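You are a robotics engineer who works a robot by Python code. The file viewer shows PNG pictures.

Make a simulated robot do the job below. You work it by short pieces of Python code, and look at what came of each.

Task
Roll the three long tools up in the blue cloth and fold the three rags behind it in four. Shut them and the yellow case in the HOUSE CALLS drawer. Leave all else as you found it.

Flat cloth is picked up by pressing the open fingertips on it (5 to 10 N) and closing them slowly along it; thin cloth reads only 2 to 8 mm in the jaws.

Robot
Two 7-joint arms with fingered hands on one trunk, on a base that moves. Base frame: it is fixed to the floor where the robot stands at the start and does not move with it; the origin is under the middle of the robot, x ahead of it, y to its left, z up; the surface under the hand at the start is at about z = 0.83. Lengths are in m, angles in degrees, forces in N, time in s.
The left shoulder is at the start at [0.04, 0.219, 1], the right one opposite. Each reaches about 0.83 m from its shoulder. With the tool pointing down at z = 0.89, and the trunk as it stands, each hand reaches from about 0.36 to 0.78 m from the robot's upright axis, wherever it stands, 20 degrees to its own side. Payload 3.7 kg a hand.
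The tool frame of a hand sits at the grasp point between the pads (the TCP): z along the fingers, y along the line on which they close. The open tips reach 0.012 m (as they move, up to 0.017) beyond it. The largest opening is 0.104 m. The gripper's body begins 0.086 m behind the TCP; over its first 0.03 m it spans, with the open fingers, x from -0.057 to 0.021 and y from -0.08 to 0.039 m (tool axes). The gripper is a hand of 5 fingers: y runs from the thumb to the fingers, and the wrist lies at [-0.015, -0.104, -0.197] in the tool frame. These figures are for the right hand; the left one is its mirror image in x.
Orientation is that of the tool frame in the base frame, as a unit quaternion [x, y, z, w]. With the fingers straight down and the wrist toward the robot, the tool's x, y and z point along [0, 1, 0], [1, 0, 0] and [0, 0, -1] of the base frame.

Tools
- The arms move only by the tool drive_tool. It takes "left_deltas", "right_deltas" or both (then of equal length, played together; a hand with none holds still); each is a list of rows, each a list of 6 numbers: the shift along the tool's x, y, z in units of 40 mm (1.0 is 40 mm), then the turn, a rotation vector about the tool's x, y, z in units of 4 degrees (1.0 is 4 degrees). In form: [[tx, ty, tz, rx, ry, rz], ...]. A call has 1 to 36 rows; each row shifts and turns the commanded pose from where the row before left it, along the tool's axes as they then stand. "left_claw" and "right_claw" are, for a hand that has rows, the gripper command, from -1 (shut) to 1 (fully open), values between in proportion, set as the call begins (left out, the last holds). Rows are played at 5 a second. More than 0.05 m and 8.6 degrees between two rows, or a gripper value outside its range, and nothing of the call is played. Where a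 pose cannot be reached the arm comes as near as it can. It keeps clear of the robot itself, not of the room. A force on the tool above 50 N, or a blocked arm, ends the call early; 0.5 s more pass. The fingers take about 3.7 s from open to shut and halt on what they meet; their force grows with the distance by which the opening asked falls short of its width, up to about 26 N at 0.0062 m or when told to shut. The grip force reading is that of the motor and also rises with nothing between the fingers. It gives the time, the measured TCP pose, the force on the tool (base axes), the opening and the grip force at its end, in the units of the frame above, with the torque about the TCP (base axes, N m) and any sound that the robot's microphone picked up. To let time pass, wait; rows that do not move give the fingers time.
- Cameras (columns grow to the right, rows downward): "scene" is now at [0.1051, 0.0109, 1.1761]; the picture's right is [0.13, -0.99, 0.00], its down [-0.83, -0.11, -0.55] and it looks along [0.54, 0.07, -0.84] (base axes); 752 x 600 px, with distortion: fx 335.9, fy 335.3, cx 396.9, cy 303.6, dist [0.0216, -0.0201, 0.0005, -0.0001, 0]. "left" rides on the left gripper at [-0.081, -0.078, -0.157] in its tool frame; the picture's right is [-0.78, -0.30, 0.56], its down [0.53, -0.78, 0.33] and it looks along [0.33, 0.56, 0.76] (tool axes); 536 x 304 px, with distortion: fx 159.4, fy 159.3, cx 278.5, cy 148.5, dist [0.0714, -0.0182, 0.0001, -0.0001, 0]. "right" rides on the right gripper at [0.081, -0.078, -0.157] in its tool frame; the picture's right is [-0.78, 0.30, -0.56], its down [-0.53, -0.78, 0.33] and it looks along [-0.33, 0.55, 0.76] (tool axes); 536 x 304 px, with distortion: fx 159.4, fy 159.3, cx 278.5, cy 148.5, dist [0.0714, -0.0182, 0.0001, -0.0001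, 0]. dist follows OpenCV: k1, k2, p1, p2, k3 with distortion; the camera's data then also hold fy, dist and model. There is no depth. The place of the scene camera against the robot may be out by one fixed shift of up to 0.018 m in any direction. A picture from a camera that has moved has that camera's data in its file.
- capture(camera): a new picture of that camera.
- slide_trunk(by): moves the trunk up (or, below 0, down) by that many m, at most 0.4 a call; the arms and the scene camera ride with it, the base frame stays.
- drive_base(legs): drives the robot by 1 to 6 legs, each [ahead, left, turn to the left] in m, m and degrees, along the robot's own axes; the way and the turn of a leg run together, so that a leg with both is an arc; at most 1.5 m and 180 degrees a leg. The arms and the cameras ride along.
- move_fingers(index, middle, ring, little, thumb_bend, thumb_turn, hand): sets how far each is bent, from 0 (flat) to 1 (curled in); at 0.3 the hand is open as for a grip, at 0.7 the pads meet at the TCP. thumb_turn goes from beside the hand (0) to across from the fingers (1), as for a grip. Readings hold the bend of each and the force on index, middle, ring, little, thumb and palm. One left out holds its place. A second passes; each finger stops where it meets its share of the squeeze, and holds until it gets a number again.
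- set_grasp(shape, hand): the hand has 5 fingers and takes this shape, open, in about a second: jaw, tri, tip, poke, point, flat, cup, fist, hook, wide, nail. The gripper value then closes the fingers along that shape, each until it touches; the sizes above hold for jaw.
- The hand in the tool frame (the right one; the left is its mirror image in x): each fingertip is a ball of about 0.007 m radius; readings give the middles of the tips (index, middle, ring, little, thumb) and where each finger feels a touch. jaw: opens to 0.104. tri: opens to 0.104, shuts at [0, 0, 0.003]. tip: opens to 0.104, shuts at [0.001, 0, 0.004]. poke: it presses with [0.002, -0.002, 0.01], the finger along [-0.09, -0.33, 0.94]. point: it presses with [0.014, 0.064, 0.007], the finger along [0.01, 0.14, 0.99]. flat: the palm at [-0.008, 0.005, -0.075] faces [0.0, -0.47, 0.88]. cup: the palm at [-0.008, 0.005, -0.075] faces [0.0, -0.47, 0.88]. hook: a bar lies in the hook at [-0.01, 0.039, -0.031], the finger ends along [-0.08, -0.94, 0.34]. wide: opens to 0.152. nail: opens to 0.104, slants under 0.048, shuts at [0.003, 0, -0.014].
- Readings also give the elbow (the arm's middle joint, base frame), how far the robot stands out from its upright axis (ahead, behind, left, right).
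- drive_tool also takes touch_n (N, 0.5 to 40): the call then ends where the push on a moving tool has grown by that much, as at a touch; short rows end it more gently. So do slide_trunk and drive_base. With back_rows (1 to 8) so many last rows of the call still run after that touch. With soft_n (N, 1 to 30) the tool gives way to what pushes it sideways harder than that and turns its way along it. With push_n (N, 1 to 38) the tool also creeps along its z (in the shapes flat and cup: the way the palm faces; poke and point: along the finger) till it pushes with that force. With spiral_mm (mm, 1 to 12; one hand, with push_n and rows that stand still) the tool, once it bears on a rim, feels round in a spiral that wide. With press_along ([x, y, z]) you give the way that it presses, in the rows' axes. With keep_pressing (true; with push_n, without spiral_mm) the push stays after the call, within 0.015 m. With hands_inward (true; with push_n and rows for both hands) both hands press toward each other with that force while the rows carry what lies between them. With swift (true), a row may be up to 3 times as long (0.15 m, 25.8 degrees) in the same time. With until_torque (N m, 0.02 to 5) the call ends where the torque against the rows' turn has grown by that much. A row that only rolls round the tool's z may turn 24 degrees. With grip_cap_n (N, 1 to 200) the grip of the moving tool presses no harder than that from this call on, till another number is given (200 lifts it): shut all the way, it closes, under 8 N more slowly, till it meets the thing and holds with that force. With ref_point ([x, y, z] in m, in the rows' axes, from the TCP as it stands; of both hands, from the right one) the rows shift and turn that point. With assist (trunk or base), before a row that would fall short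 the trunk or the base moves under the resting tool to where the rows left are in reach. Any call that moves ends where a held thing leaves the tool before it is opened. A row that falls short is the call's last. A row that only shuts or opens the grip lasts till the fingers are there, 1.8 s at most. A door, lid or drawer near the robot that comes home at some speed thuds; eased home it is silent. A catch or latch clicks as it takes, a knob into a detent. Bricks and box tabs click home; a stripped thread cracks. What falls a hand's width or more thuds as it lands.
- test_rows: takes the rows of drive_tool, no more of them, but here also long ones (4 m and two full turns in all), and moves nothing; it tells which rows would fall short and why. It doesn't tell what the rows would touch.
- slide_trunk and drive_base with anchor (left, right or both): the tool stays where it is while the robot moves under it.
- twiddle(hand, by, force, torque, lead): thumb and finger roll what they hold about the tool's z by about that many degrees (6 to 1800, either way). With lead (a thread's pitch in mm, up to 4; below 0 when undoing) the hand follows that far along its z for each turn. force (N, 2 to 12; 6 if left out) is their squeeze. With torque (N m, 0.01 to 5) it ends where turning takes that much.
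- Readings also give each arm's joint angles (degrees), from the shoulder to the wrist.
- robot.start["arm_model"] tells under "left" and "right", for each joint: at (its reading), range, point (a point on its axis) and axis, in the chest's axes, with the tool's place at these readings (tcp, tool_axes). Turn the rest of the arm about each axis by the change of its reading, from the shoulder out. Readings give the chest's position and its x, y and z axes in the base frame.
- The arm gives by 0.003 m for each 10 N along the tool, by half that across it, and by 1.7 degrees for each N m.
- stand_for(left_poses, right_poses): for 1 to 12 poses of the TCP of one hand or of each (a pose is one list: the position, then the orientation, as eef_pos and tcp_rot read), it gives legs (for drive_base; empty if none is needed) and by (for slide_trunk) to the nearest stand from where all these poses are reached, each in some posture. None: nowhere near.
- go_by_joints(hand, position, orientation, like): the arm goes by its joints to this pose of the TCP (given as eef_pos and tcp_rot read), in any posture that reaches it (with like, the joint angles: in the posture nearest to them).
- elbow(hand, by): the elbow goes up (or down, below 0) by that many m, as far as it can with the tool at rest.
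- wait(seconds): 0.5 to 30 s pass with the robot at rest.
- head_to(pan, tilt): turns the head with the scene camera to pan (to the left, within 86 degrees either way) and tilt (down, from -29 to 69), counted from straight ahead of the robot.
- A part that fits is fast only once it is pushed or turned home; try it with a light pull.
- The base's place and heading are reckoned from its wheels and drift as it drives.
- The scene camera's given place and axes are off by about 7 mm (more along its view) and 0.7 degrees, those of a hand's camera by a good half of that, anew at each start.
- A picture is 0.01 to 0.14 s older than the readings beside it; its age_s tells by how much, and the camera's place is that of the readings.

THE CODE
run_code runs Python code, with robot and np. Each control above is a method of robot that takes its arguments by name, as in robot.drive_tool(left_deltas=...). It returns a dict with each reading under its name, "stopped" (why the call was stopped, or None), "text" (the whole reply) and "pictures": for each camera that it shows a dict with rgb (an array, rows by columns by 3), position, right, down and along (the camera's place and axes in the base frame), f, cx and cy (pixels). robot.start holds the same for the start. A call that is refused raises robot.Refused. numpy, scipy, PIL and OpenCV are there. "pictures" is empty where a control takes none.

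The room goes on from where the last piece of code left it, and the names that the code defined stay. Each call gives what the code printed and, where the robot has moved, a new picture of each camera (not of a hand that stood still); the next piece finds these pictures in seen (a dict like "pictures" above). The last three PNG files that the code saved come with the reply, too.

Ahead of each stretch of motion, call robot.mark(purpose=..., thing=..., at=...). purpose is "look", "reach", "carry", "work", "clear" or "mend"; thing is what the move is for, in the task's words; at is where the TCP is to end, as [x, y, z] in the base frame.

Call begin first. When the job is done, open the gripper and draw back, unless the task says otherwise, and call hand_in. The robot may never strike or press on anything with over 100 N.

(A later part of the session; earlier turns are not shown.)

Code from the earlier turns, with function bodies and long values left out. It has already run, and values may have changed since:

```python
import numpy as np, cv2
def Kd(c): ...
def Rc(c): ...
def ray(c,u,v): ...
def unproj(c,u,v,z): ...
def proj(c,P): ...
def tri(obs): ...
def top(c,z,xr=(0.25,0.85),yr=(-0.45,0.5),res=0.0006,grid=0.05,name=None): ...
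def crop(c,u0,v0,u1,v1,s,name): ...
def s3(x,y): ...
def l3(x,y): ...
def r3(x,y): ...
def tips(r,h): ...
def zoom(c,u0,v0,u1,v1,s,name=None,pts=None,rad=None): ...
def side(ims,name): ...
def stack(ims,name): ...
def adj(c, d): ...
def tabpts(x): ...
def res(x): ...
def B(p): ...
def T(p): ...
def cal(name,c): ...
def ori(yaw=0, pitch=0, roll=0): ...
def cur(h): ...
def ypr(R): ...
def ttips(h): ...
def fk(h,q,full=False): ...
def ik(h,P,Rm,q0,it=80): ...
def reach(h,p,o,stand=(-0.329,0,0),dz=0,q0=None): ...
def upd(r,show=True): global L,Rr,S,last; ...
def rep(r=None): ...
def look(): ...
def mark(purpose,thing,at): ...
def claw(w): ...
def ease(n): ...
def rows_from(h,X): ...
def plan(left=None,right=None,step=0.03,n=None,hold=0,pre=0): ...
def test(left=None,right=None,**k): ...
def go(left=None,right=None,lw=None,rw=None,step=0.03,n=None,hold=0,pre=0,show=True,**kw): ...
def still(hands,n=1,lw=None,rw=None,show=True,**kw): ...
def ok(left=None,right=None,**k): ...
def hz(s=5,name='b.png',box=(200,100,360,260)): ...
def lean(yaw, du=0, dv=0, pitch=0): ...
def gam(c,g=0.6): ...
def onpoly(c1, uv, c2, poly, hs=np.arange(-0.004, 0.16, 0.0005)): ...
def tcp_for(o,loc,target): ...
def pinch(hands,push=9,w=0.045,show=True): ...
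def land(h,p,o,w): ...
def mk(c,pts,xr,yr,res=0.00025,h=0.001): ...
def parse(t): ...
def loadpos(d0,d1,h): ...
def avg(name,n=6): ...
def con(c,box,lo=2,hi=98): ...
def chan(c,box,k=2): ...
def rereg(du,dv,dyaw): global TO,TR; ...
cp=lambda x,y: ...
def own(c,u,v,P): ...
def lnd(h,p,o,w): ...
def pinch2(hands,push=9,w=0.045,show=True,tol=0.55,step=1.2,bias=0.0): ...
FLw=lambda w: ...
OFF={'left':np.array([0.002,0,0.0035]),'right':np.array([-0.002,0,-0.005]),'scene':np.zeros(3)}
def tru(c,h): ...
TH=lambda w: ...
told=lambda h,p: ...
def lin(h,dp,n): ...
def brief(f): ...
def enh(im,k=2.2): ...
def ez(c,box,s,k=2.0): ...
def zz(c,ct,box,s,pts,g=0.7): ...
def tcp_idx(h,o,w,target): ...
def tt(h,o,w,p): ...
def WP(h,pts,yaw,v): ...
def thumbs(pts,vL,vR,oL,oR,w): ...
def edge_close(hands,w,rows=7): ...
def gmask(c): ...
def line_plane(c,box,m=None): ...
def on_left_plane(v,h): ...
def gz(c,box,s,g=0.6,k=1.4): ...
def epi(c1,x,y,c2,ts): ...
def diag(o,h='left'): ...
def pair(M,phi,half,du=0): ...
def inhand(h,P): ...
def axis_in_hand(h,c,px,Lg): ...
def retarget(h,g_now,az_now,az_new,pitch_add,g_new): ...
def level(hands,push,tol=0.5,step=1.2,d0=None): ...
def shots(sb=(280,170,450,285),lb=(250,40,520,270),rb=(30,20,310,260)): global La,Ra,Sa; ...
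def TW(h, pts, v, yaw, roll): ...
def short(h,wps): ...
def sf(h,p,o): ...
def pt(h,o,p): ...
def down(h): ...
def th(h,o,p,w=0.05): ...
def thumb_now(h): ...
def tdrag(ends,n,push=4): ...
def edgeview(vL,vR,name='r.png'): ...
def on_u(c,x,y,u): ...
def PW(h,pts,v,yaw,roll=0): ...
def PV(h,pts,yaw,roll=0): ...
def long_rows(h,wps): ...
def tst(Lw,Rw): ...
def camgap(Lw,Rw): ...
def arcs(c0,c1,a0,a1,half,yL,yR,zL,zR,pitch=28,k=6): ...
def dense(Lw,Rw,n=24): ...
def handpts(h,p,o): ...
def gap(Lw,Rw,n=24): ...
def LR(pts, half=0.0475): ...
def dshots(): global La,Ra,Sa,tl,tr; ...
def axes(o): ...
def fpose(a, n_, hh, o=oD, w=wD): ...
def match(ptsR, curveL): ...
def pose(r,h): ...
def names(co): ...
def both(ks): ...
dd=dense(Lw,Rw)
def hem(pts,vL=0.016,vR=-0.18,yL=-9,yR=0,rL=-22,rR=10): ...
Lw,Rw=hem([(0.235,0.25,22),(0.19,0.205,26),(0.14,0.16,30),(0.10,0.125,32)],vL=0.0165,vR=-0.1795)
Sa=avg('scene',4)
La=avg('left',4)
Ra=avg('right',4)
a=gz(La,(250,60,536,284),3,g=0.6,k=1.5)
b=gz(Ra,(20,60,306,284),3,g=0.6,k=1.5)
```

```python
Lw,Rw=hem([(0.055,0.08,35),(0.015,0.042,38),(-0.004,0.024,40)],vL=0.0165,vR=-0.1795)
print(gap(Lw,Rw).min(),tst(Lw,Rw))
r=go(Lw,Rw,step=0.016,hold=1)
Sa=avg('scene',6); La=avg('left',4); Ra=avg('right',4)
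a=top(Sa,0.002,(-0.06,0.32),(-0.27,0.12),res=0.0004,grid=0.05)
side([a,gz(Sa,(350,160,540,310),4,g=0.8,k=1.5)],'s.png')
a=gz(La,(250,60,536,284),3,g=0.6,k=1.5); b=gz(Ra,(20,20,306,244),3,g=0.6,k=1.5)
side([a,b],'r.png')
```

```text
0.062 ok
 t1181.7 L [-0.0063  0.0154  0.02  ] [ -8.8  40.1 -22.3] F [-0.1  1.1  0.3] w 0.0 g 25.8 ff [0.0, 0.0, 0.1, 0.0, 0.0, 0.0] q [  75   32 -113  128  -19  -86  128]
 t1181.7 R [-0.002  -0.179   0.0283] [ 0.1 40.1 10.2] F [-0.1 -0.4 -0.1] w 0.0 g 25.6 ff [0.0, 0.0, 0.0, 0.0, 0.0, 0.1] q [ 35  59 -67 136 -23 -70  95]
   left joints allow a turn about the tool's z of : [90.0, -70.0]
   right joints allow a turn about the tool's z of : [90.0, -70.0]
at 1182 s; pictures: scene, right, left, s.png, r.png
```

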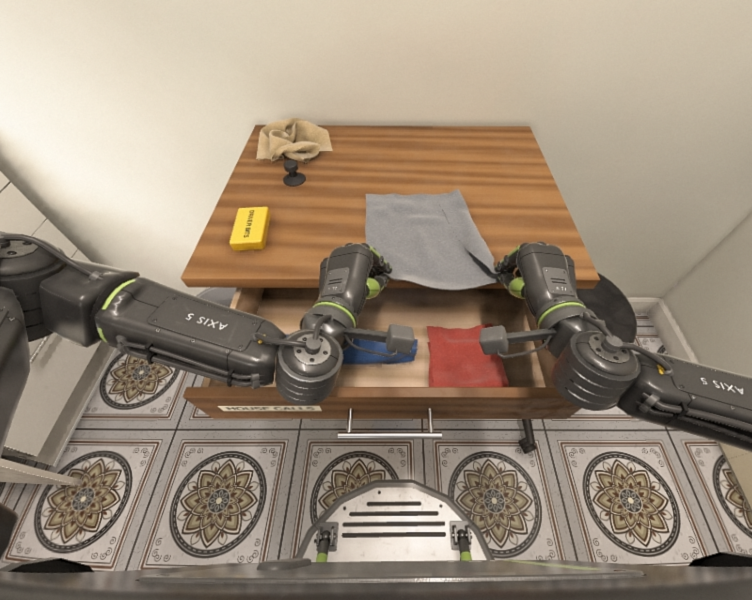

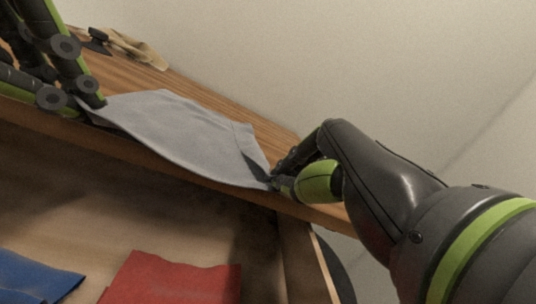

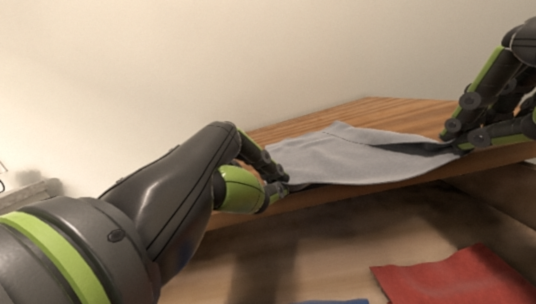

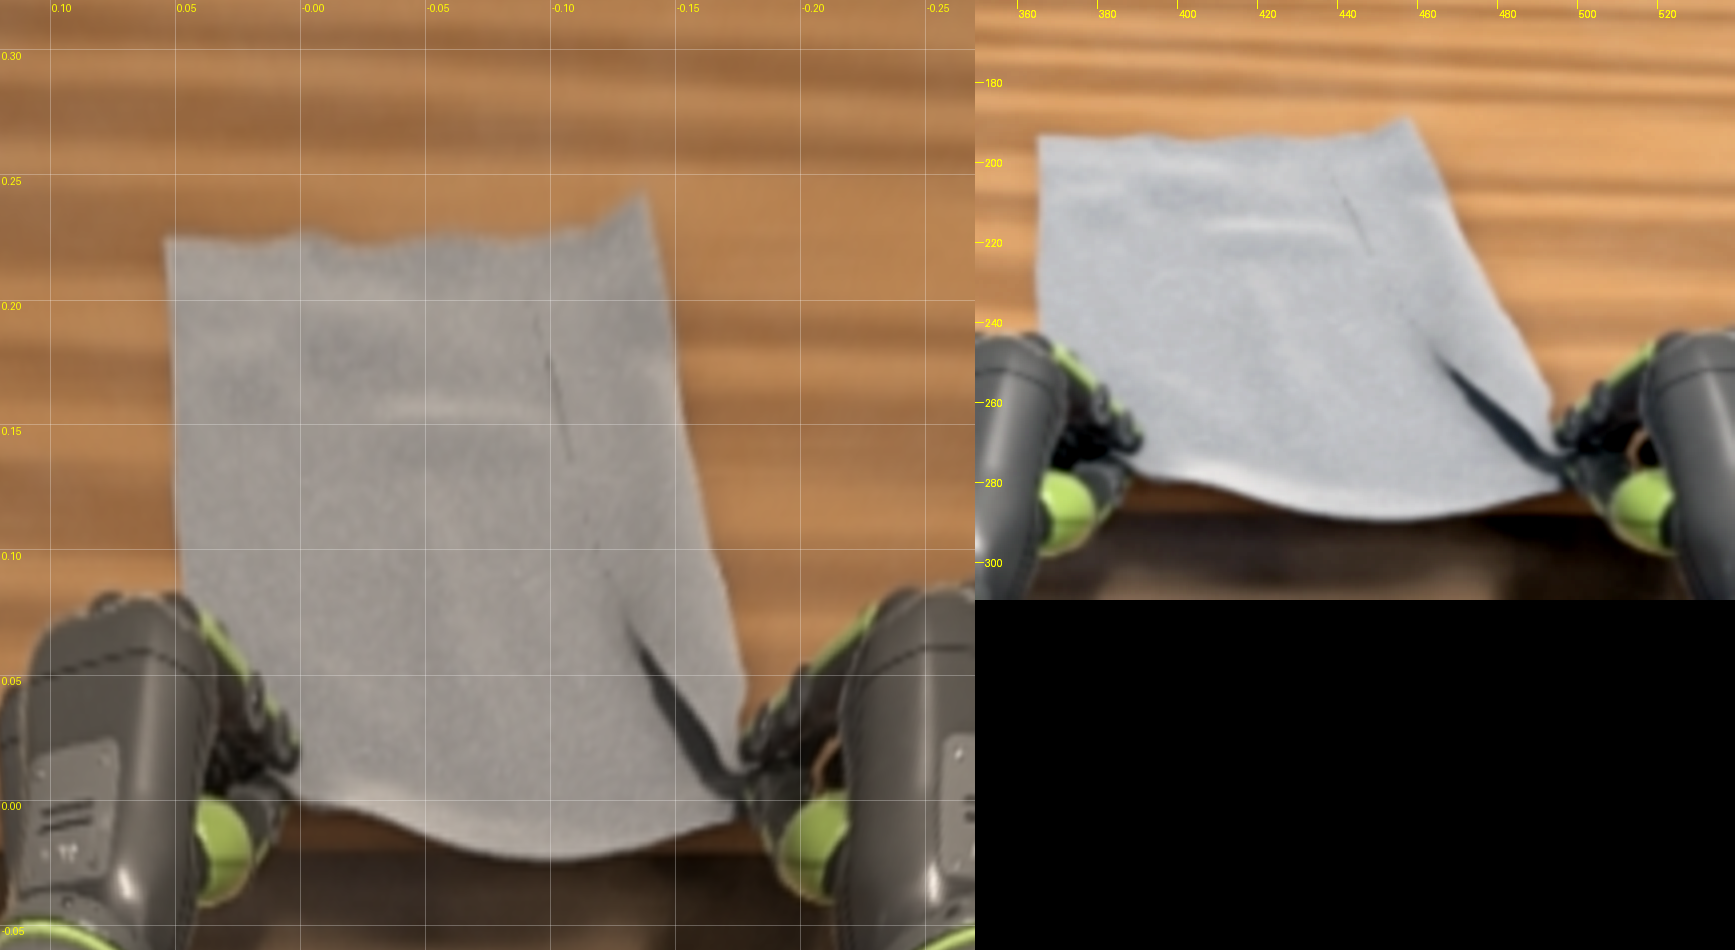

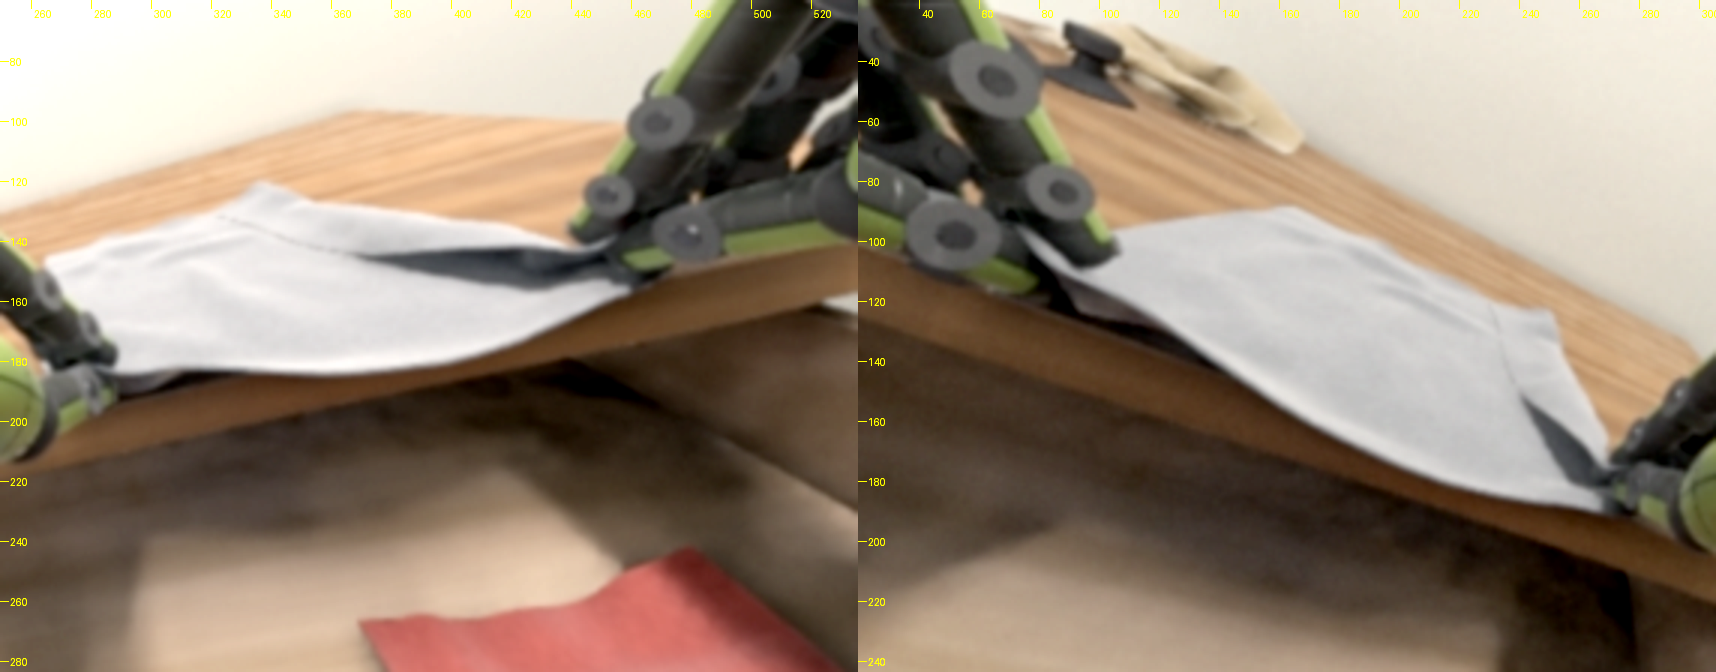

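```python
pR,_=cur('right')
mark('work','gray rag',(-0.005,-0.225,0.045))
Rw=[(pR+np.array([0.002,-0.006,0.012]),(0,40,10))]
r=go(None,Rw,rw=0.045,n=4,hold=3)
Sa=avg('scene',4); La=avg('left',4); Ra=avg('right',4)
a=top(Sa,0.002,(-0.06,0.32),(-0.27,0.12),res=0.0004,grid=0.05)
side([a,gz(Sa,(350,160,540,310),4,g=0.8,k=1.5)],'s.png')
a=gz(La,(340,80,536,210),5,g=0.6,k=1.5); b=gz(Ra,(170,90,320,230),5,g=0.6,k=1.5)
side([a,b],'r.png')
```

```text
t1183.2 L [-0.006   0.0156  0.0204] [ -8.8  40.1 -22.3] F [-0.2  1.2  0.1] w 0.0 g 25.6 ff [0.1, 0.1, 0.0, 0.0, 0.0, 0.1] q [  75   32 -113  128  -19  -86  127]
 t1183.2 R [ 0.     -0.1857  0.0404] [-0.  40.2 10.1] F [-0.3 -0.2 -0.2] w 0.0437 g 0.0 ff [0.0, 0.0, 0.1, 0.0, 0.2, 0.0] q [ 36  60 -66 137 -20 -70  94]
   left_mean force : [0.05, 1.14, 0.17]
   right_mean force : [-0.24, -0.22, -0.12]
   right joints allow a turn about the tool's z of : [90.0, -70.0]
at 1183 s; pictures: scene, right, s.png, r.png
```

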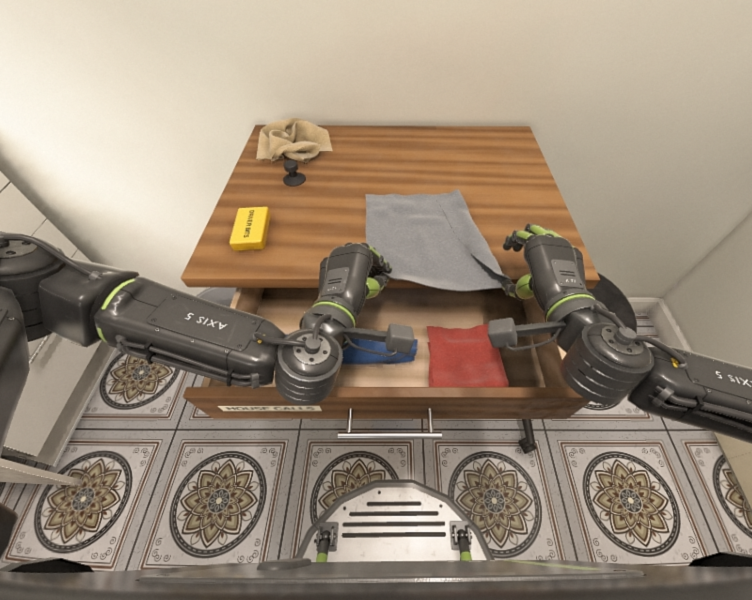

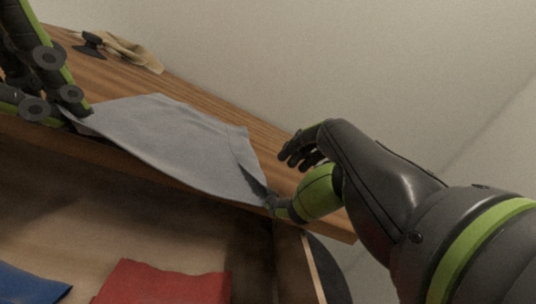

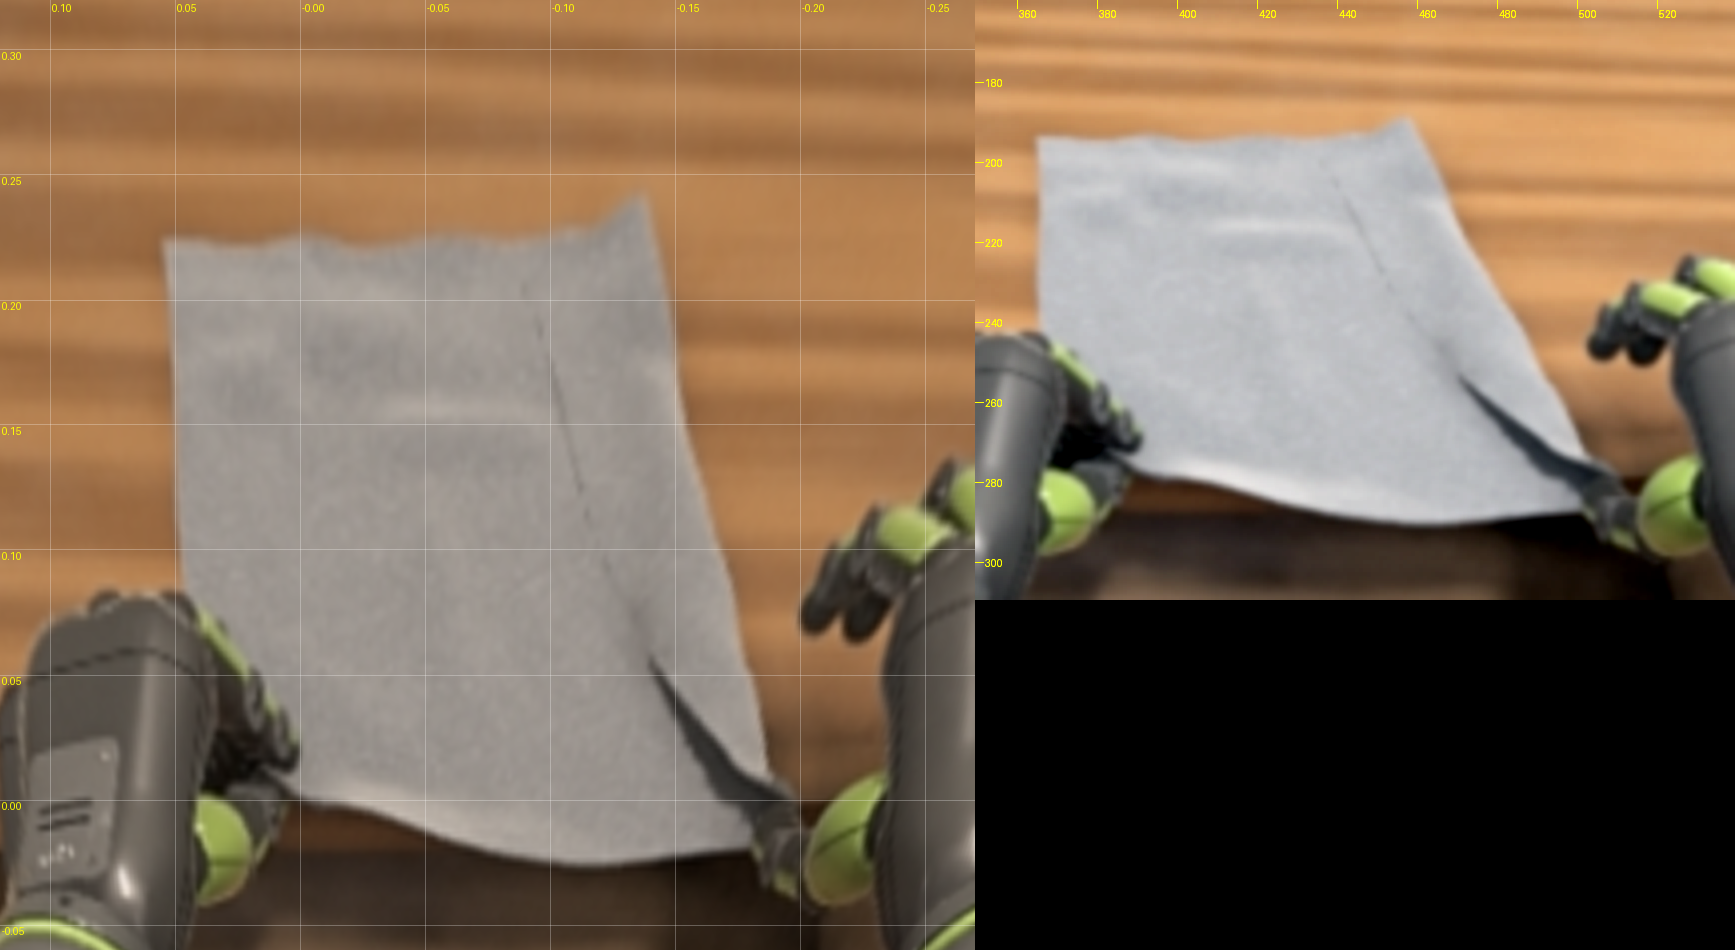

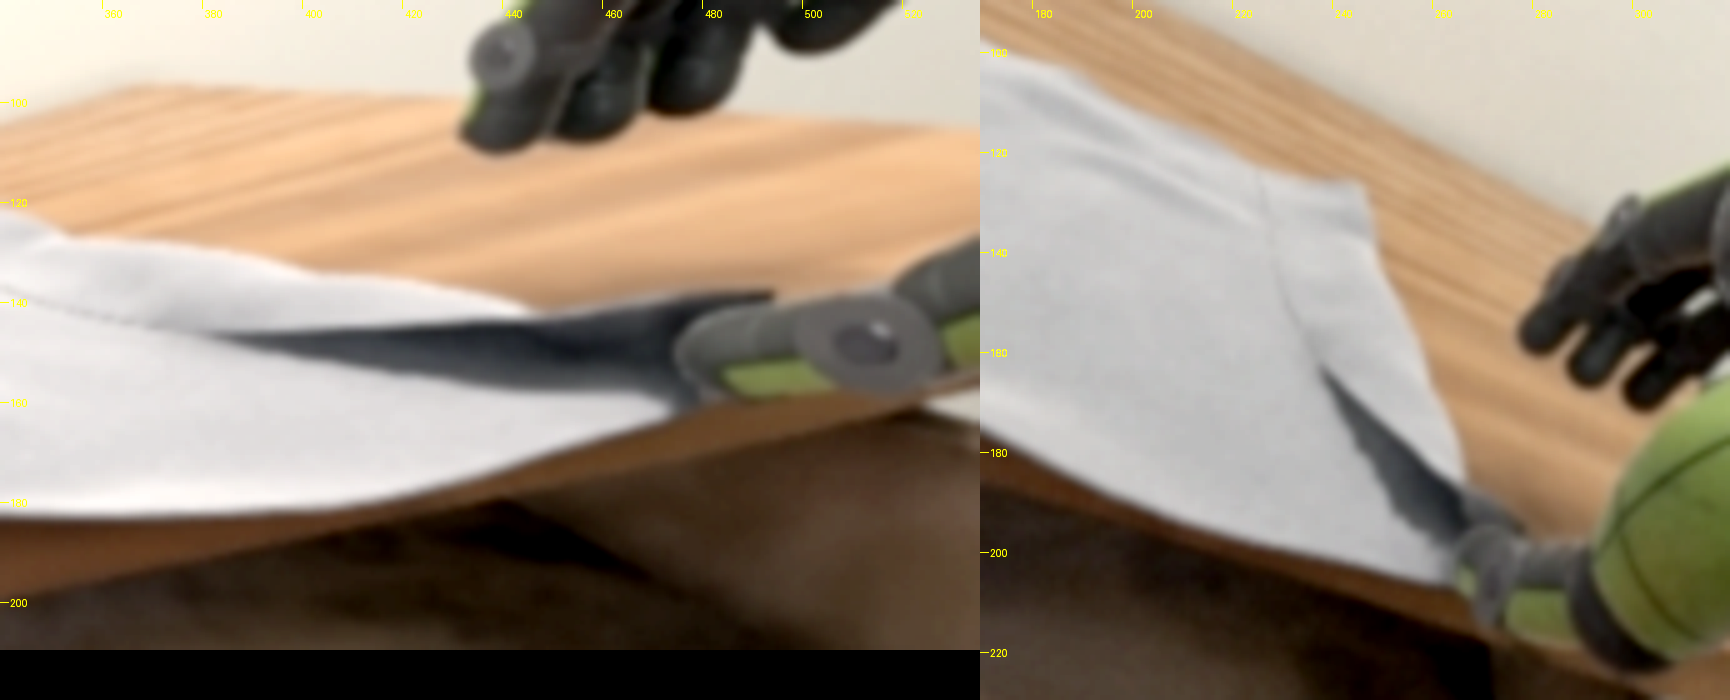

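```python
print(thumb_now('right'))
wP=0.08
Rw=[th('right',(6,38,6),(-0.008,-0.178,0.015),w=0.055),th('right',(14,35,3),(0.02,-0.165,0.013),w=0.075),th('right',(22,33,0),(0.06,-0.153,0.0125),w=wP),th('right',(25,32,0),(0.11,-0.145,0.0125),w=wP)]
print(short('right',Rw))
r=go(None,Rw,rw=wP,step=0.012,hold=1)
Sa=avg('scene',4); La=avg('left',4); Ra=avg('right',4)
a=top(Sa,0.002,(-0.06,0.32),(-0.27,0.12),res=0.0004,grid=0.05)
side([a,gz(Sa,(350,160,540,310),4,g=0.8,k=1.5)],'s.png')
a=gz(La,(290,70,486,200),5,g=0.6,k=1.5); b=gz(Ra,(170,130,320,300),5,g=0.6,k=1.5)
side([a,b],'r.png')
```

```text
[-0.0232 -0.1816  0.0142]
ok
 t1187.3 L [-0.0061  0.0156  0.0204] [ -8.8  40.1 -22.3] F [0.  0.9 0.3] w 0.0 g 26.3 ff [0.1, 0.1, 0.0, 0.0, 0.1, 0.0] q [  75   32 -113  128  -19  -86  127]
 t1187.3 R [ 0.1474 -0.1281  0.0447] [25.3 31.9 -0.3] F [-0.3 -0.7 -0.1] w 0.081 g 0.1 ff [0.1, 0.0, 0.0, 0.0, 0.0, 0.0] q [ 66  48 -76 102  23 -33  56]
   right joints allow a turn about the tool's z of : [150.0, -20.0]
at 1187 s; pictures: scene, right, s.png, r.png
```

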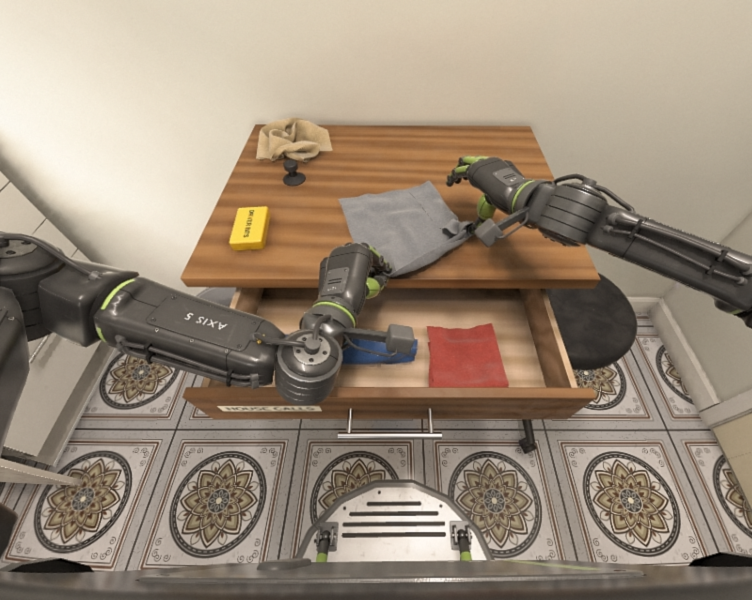

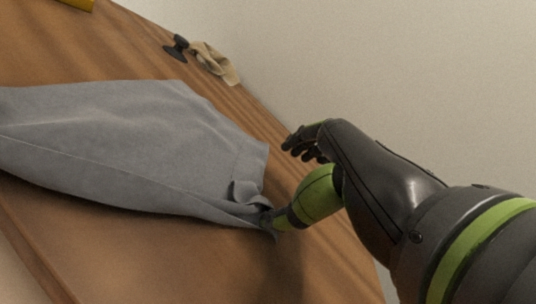

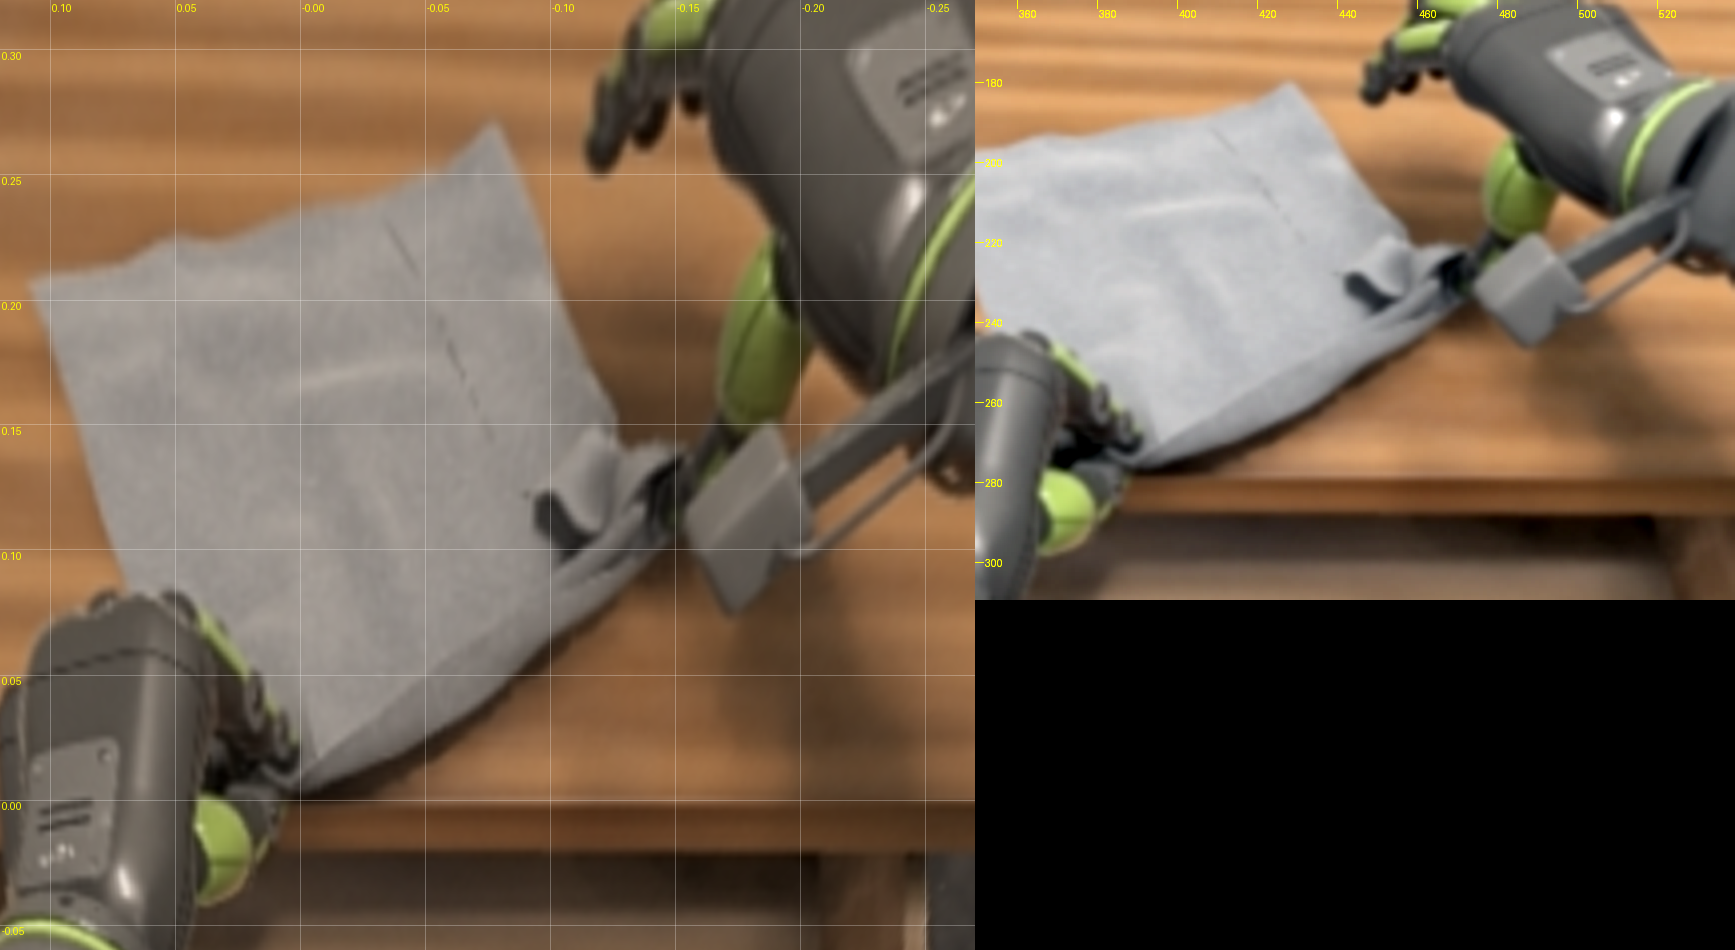

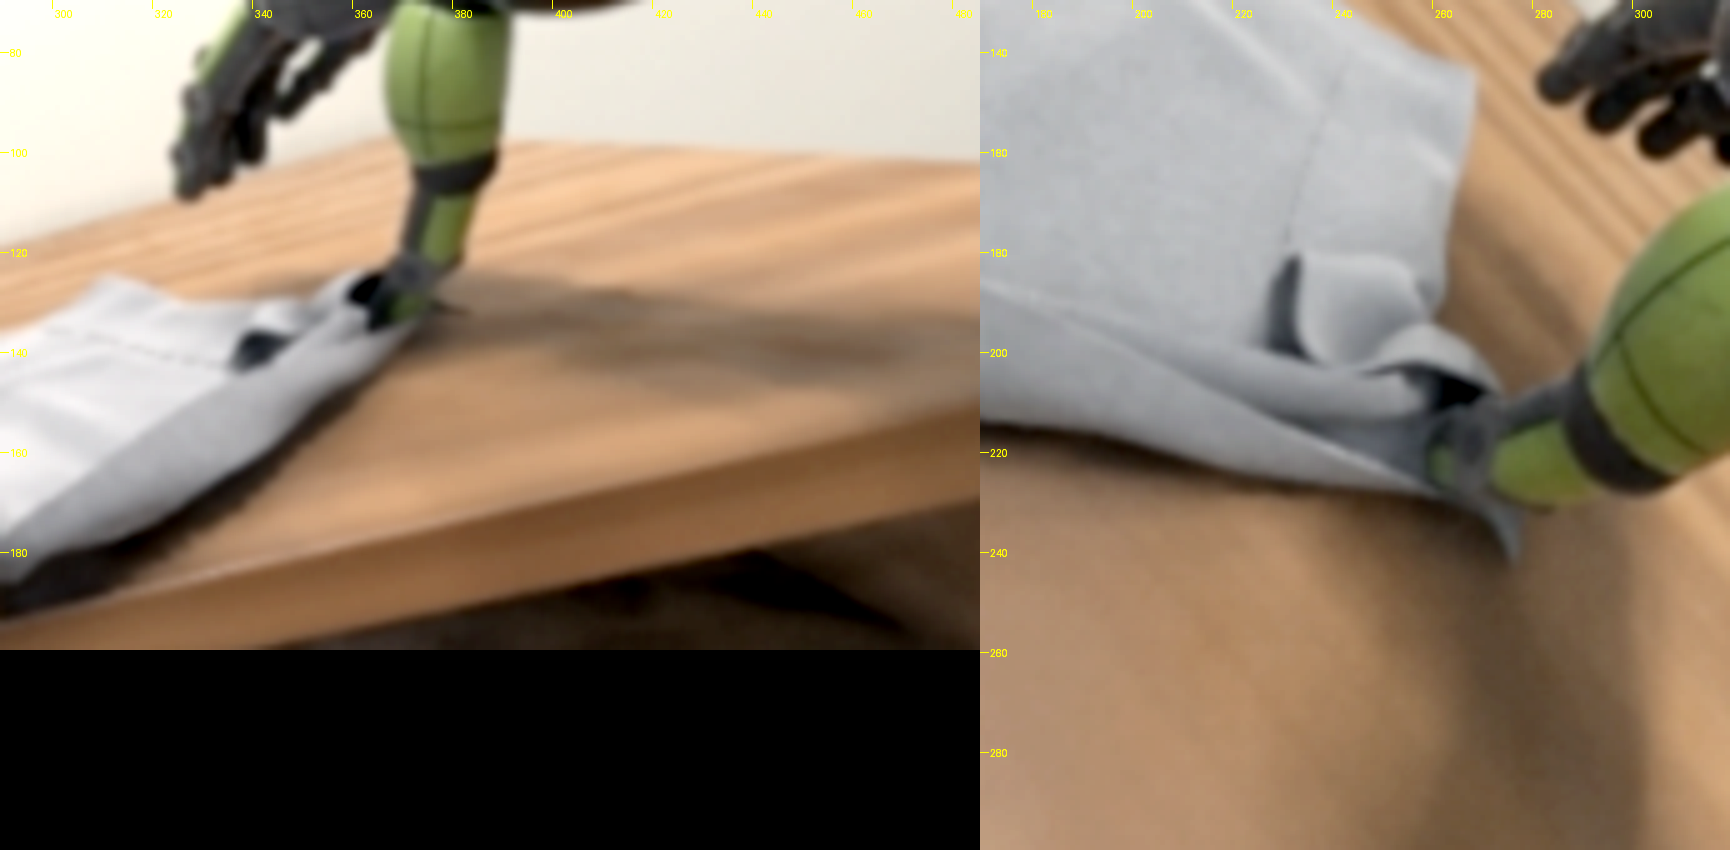

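```python
mark('mend','gray rag',(0.04,-0.18,0.04))
r=still(['right'],n=3,push_n=4,**down('right'))
t0=thumb_now('right'); print(t0)
z=t0[2]
Rw=[th('right',(20,32,0),(0.075,-0.168,z),w=wP),th('right',(14,31,0),(0.04,-0.182,z),w=wP),th('right',(10,30,0),(0.006,-0.187,z),w=wP)]
r=go(None,Rw,step=0.012,pre=1,push_n=4,**down('right'))
Sa=avg('scene',4); La=avg('left',4); Ra=avg('right',4)
a=top(Sa,0.002,(-0.06,0.32),(-0.27,0.12),res=0.0004,grid=0.05)
side([a,gz(Sa,(350,160,540,310),4,g=0.8,k=1.5)],'s.png')
a=gz(La,(330,90,526,220),5,g=0.6,k=1.5); b=gz(Ra,(170,110,320,280),5,g=0.6,k=1.5)
side([a,b],'r.png')
```

```text
t1188.1 L [-0.0066  0.0159  0.0208] [ -8.8  40.1 -22.3] F [0.1 0.8 0.1] w 0.0 g 25.8 ff [0.0, 0.1, 0.1, 0.1, 0.0, 0.0] q [  75   32 -113  128  -19  -86  127]
 t1188.1 R [ 0.1467 -0.1277  0.0434] [25.3 32.  -0.4] F [-1.1 -0.6  4.6] w 0.0807 g 0.1 ff [0.0, 0.0, 0.0, 0.1, 0.1, 0.0] q [ 65  48 -76 101  22 -33  56]
   left_mean force : [0.18, 0.97, 0.18]
   right_mean force : [-0.52, -0.53, 1.34]
   right joints allow a turn about the tool's z of : [160.0, -20.0]
[ 0.1112 -0.1442  0.011 ]
 t1191.3 L [-0.0064  0.0159  0.0206] [ -8.8  40.1 -22.3] F [-0.1  1.1  0.2] w 0.0 g 25.9 ff [0.1, 0.1, 0.0, 0.0, 0.1, 0.0] q [  75   32 -113  128  -19  -86  127]
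 t1191.3 R [ 0.0473 -0.1803  0.0407] [ 9.9 29.8  0.1] F [ 0.8 -0.4  3.4] w 0.0802 g 0.0 ff [0.0, 0.1, 0.0, 0.0, 0.0, 0.1] q [ 52  59 -67 127   8 -59  72]
   right joints allow a turn about the tool's z of : [70.0, -40.0]
at 1191 s; pictures: scene, right, s.png, r.png
```

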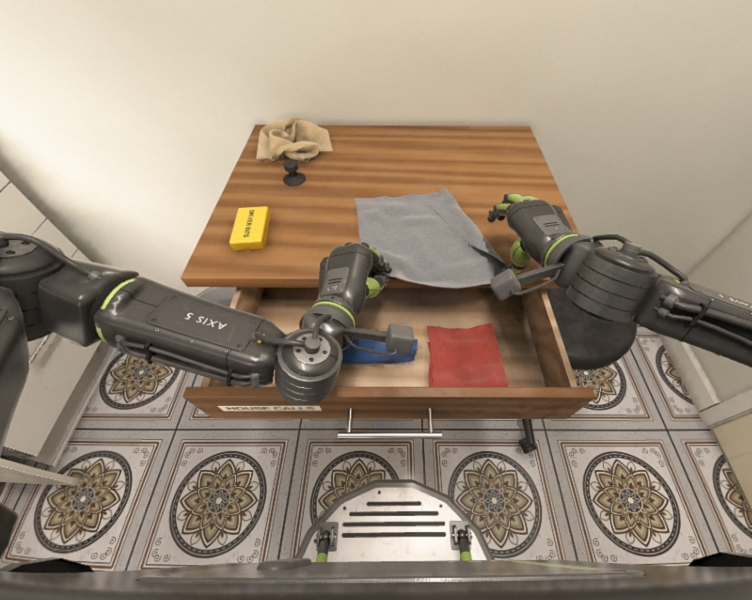

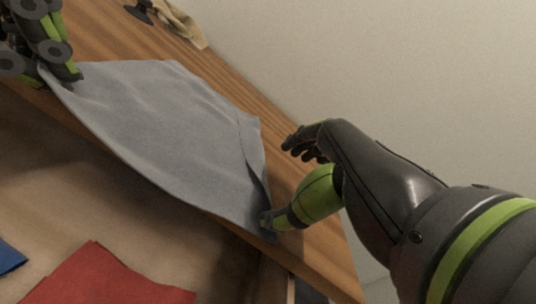

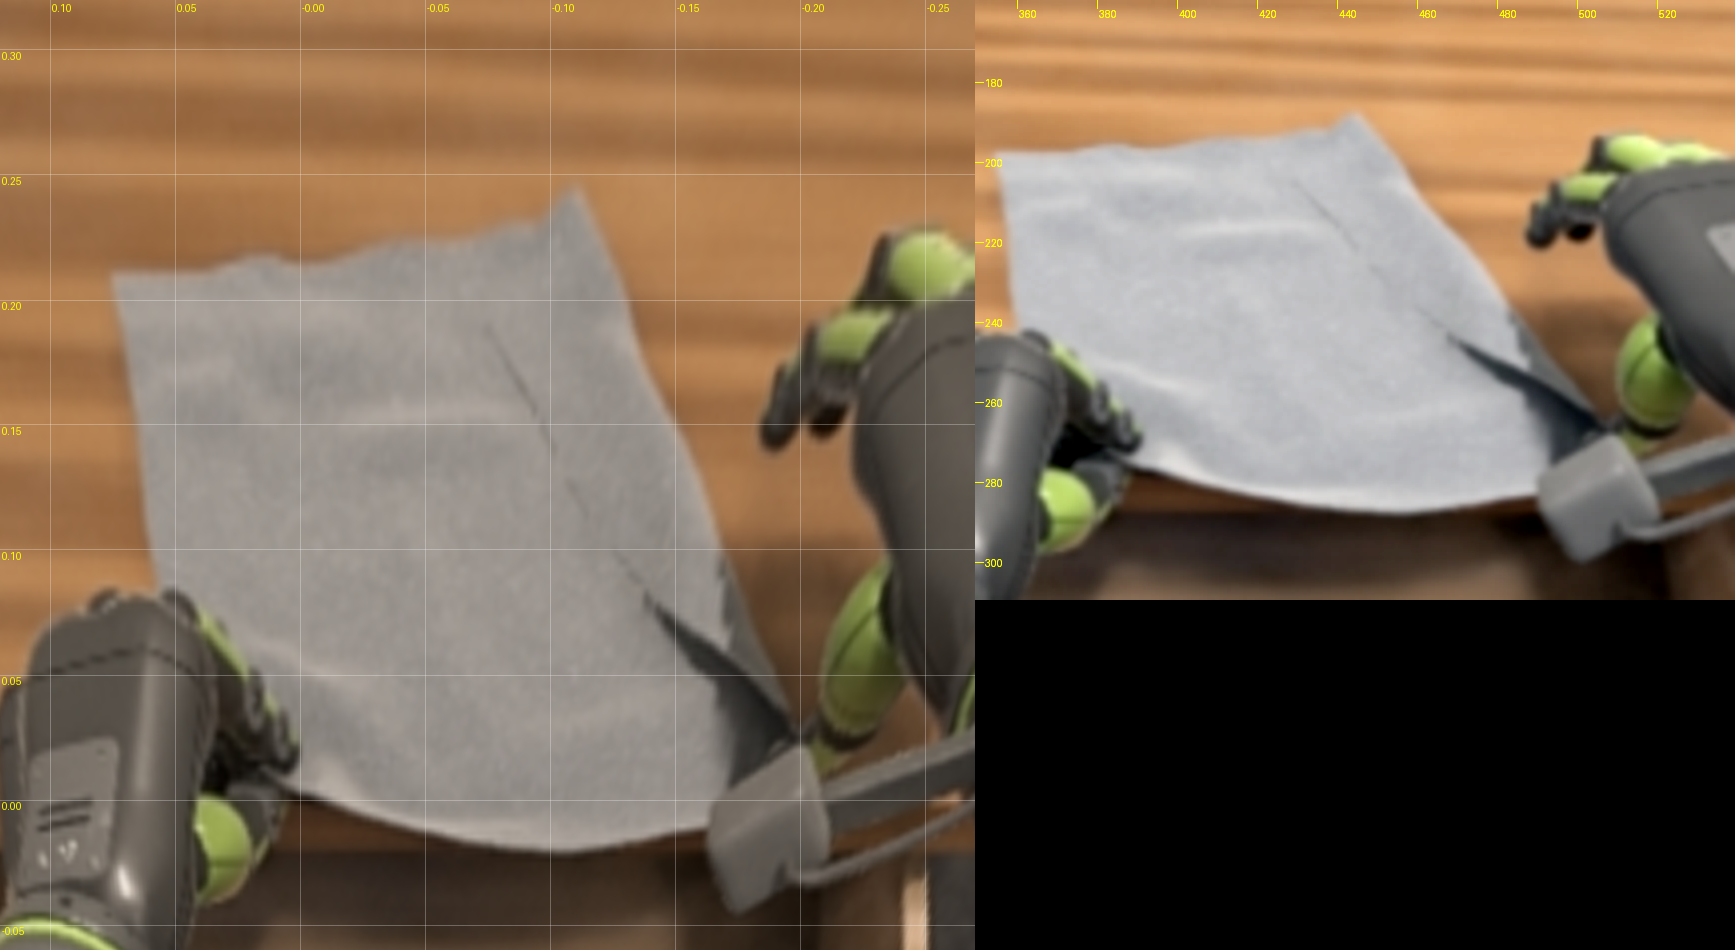

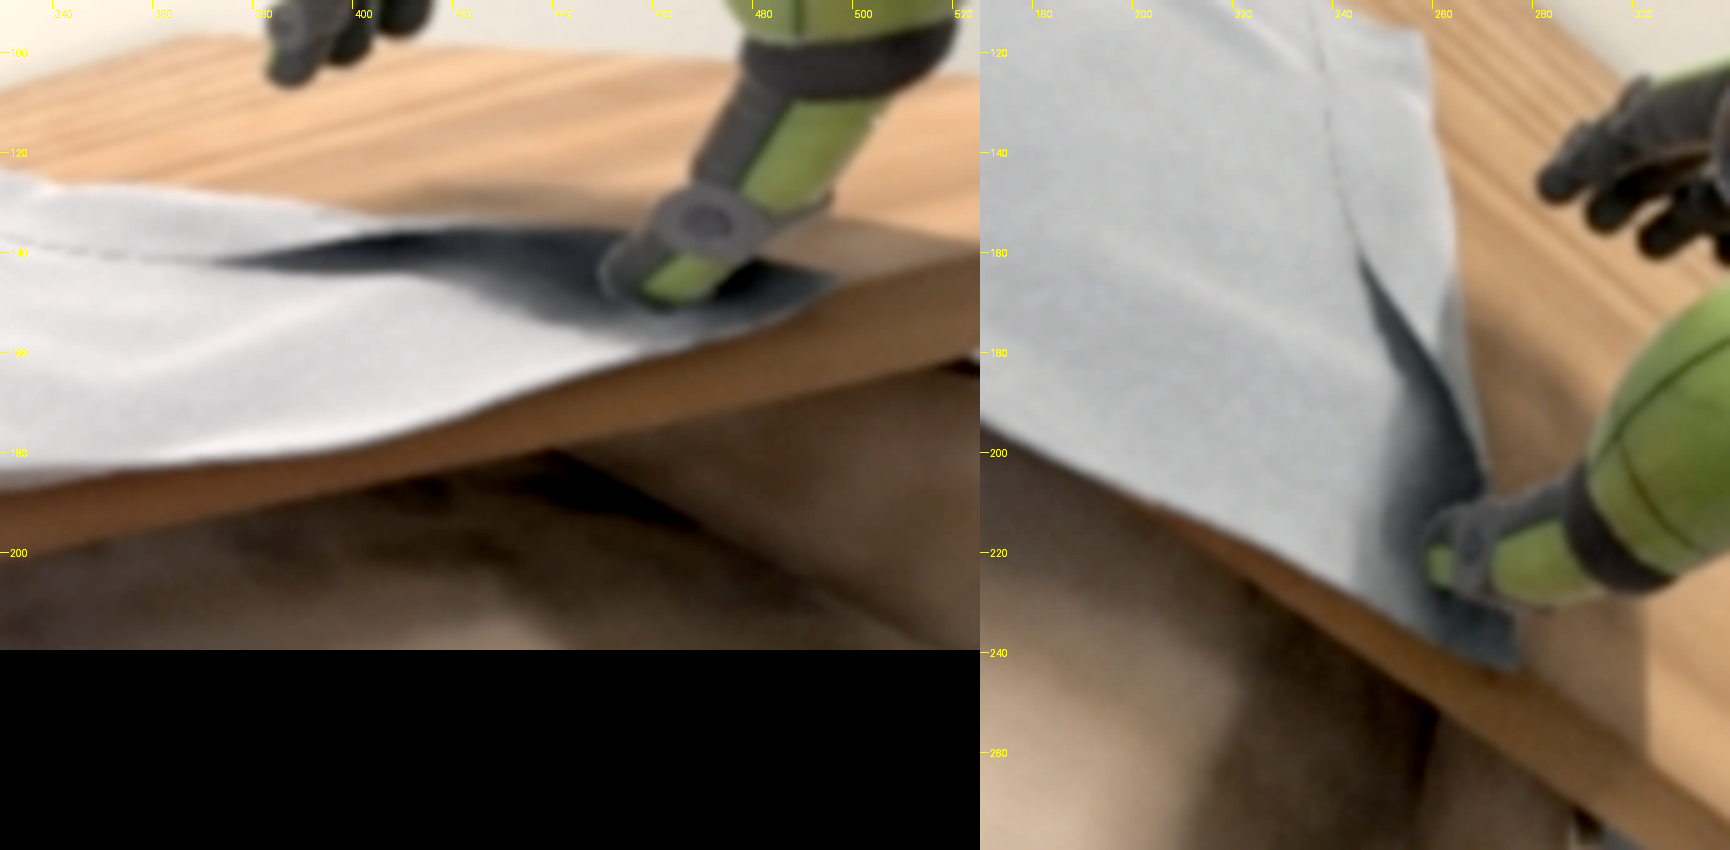

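```python
o=(10,30,0)
r=go(None,[th('right',o,(0.008,-0.187,0.018),w=wP),th('right',o,(0.02,-0.19,0.018),w=wP),th('right',o,(0.021,-0.19,0.0115),w=wP)],step=0.007,show=False)
r=still(['right'],n=3,push_n=4,show=False,**down('right'))
t0=thumb_now('right'); print(t0)
r=go(None,[th('right',o,(0.003,-0.189,t0[2]),w=wP)],n=3,pre=1,push_n=4,**down('right'))
mark('reach','gray rag',(0.01,-0.195,0.02))
w=0.045; oR=(9,46,0)
Rw=[th('right',(10,33,0),(-0.002,-0.19,0.022),w=0.07),th('right',(9,40,0),(-0.027,-0.193,0.02),w=0.052),th('right',oR,(-0.042,-0.195,0.003),w=w),th('right',oR,(-0.036,-0.195,-0.019),w=w)]
r=go(None,Rw,rw=w,step=0.015)
Sa=avg('scene',4); Ra=avg('right',4); La=avg('left',4)
a=top(tru(Ra,'right'),0.0,(-0.06,0.14),(-0.28,-0.06),res=0.0004,grid=0.02)
b=gz(Ra,(190,100,330,230),5,g=0.6,k=1.4)
c=gz(La,(400,100,536,230),4,g=0.6,k=1.4)
side([a,b,c],'s.png')
```

```text
[ 0.0202 -0.1897  0.0089]
 t1195.4 L [-0.0062  0.0159  0.0205] [ -8.8  40.1 -22.3] F [0.1 1.2 0.3] w 0.0 g 25.8 ff [0.0, 0.1, 0.0, 0.0, 0.0, 0.0] q [  75   32 -113  128  -19  -86  127]
 t1195.4 R [ 0.0451 -0.1823  0.0408] [ 9.9 30.4  0. ] F [1.1 0.1 5.4] w 0.0818 g 0.1 ff [0.0, 0.1, 0.0, 0.1, 0.0, 0.0] q [ 51  60 -66 128   7 -58  72]
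   right joints allow a turn about the tool's z of : [100.0, -40.0]
 t1197.8 L [-0.0063  0.0157  0.0206] [ -8.8  40.1 -22.2] F [-0.1  1.   0.3] w 0.0 g 26.3 ff [0.0, 0.0, 0.0, 0.0, 0.0, 0.0] q [  75   32 -113  128  -19  -86  127]
 t1197.8 R [-0.0161 -0.1924  0.0068] [ 8.9 45.8 -0.2] F [-0.1 -0.3  0.2] w 0.044 g 0.0 ff [0.1, 0.1, 0.0, 0.1, 0.0, 0.0] q [ 26  65 -67 134 -39 -57  95]
   right joints allow a turn about the tool's z of : [120.0, -60.0]
at 1198 s; pictures: scene, right, s.png
```

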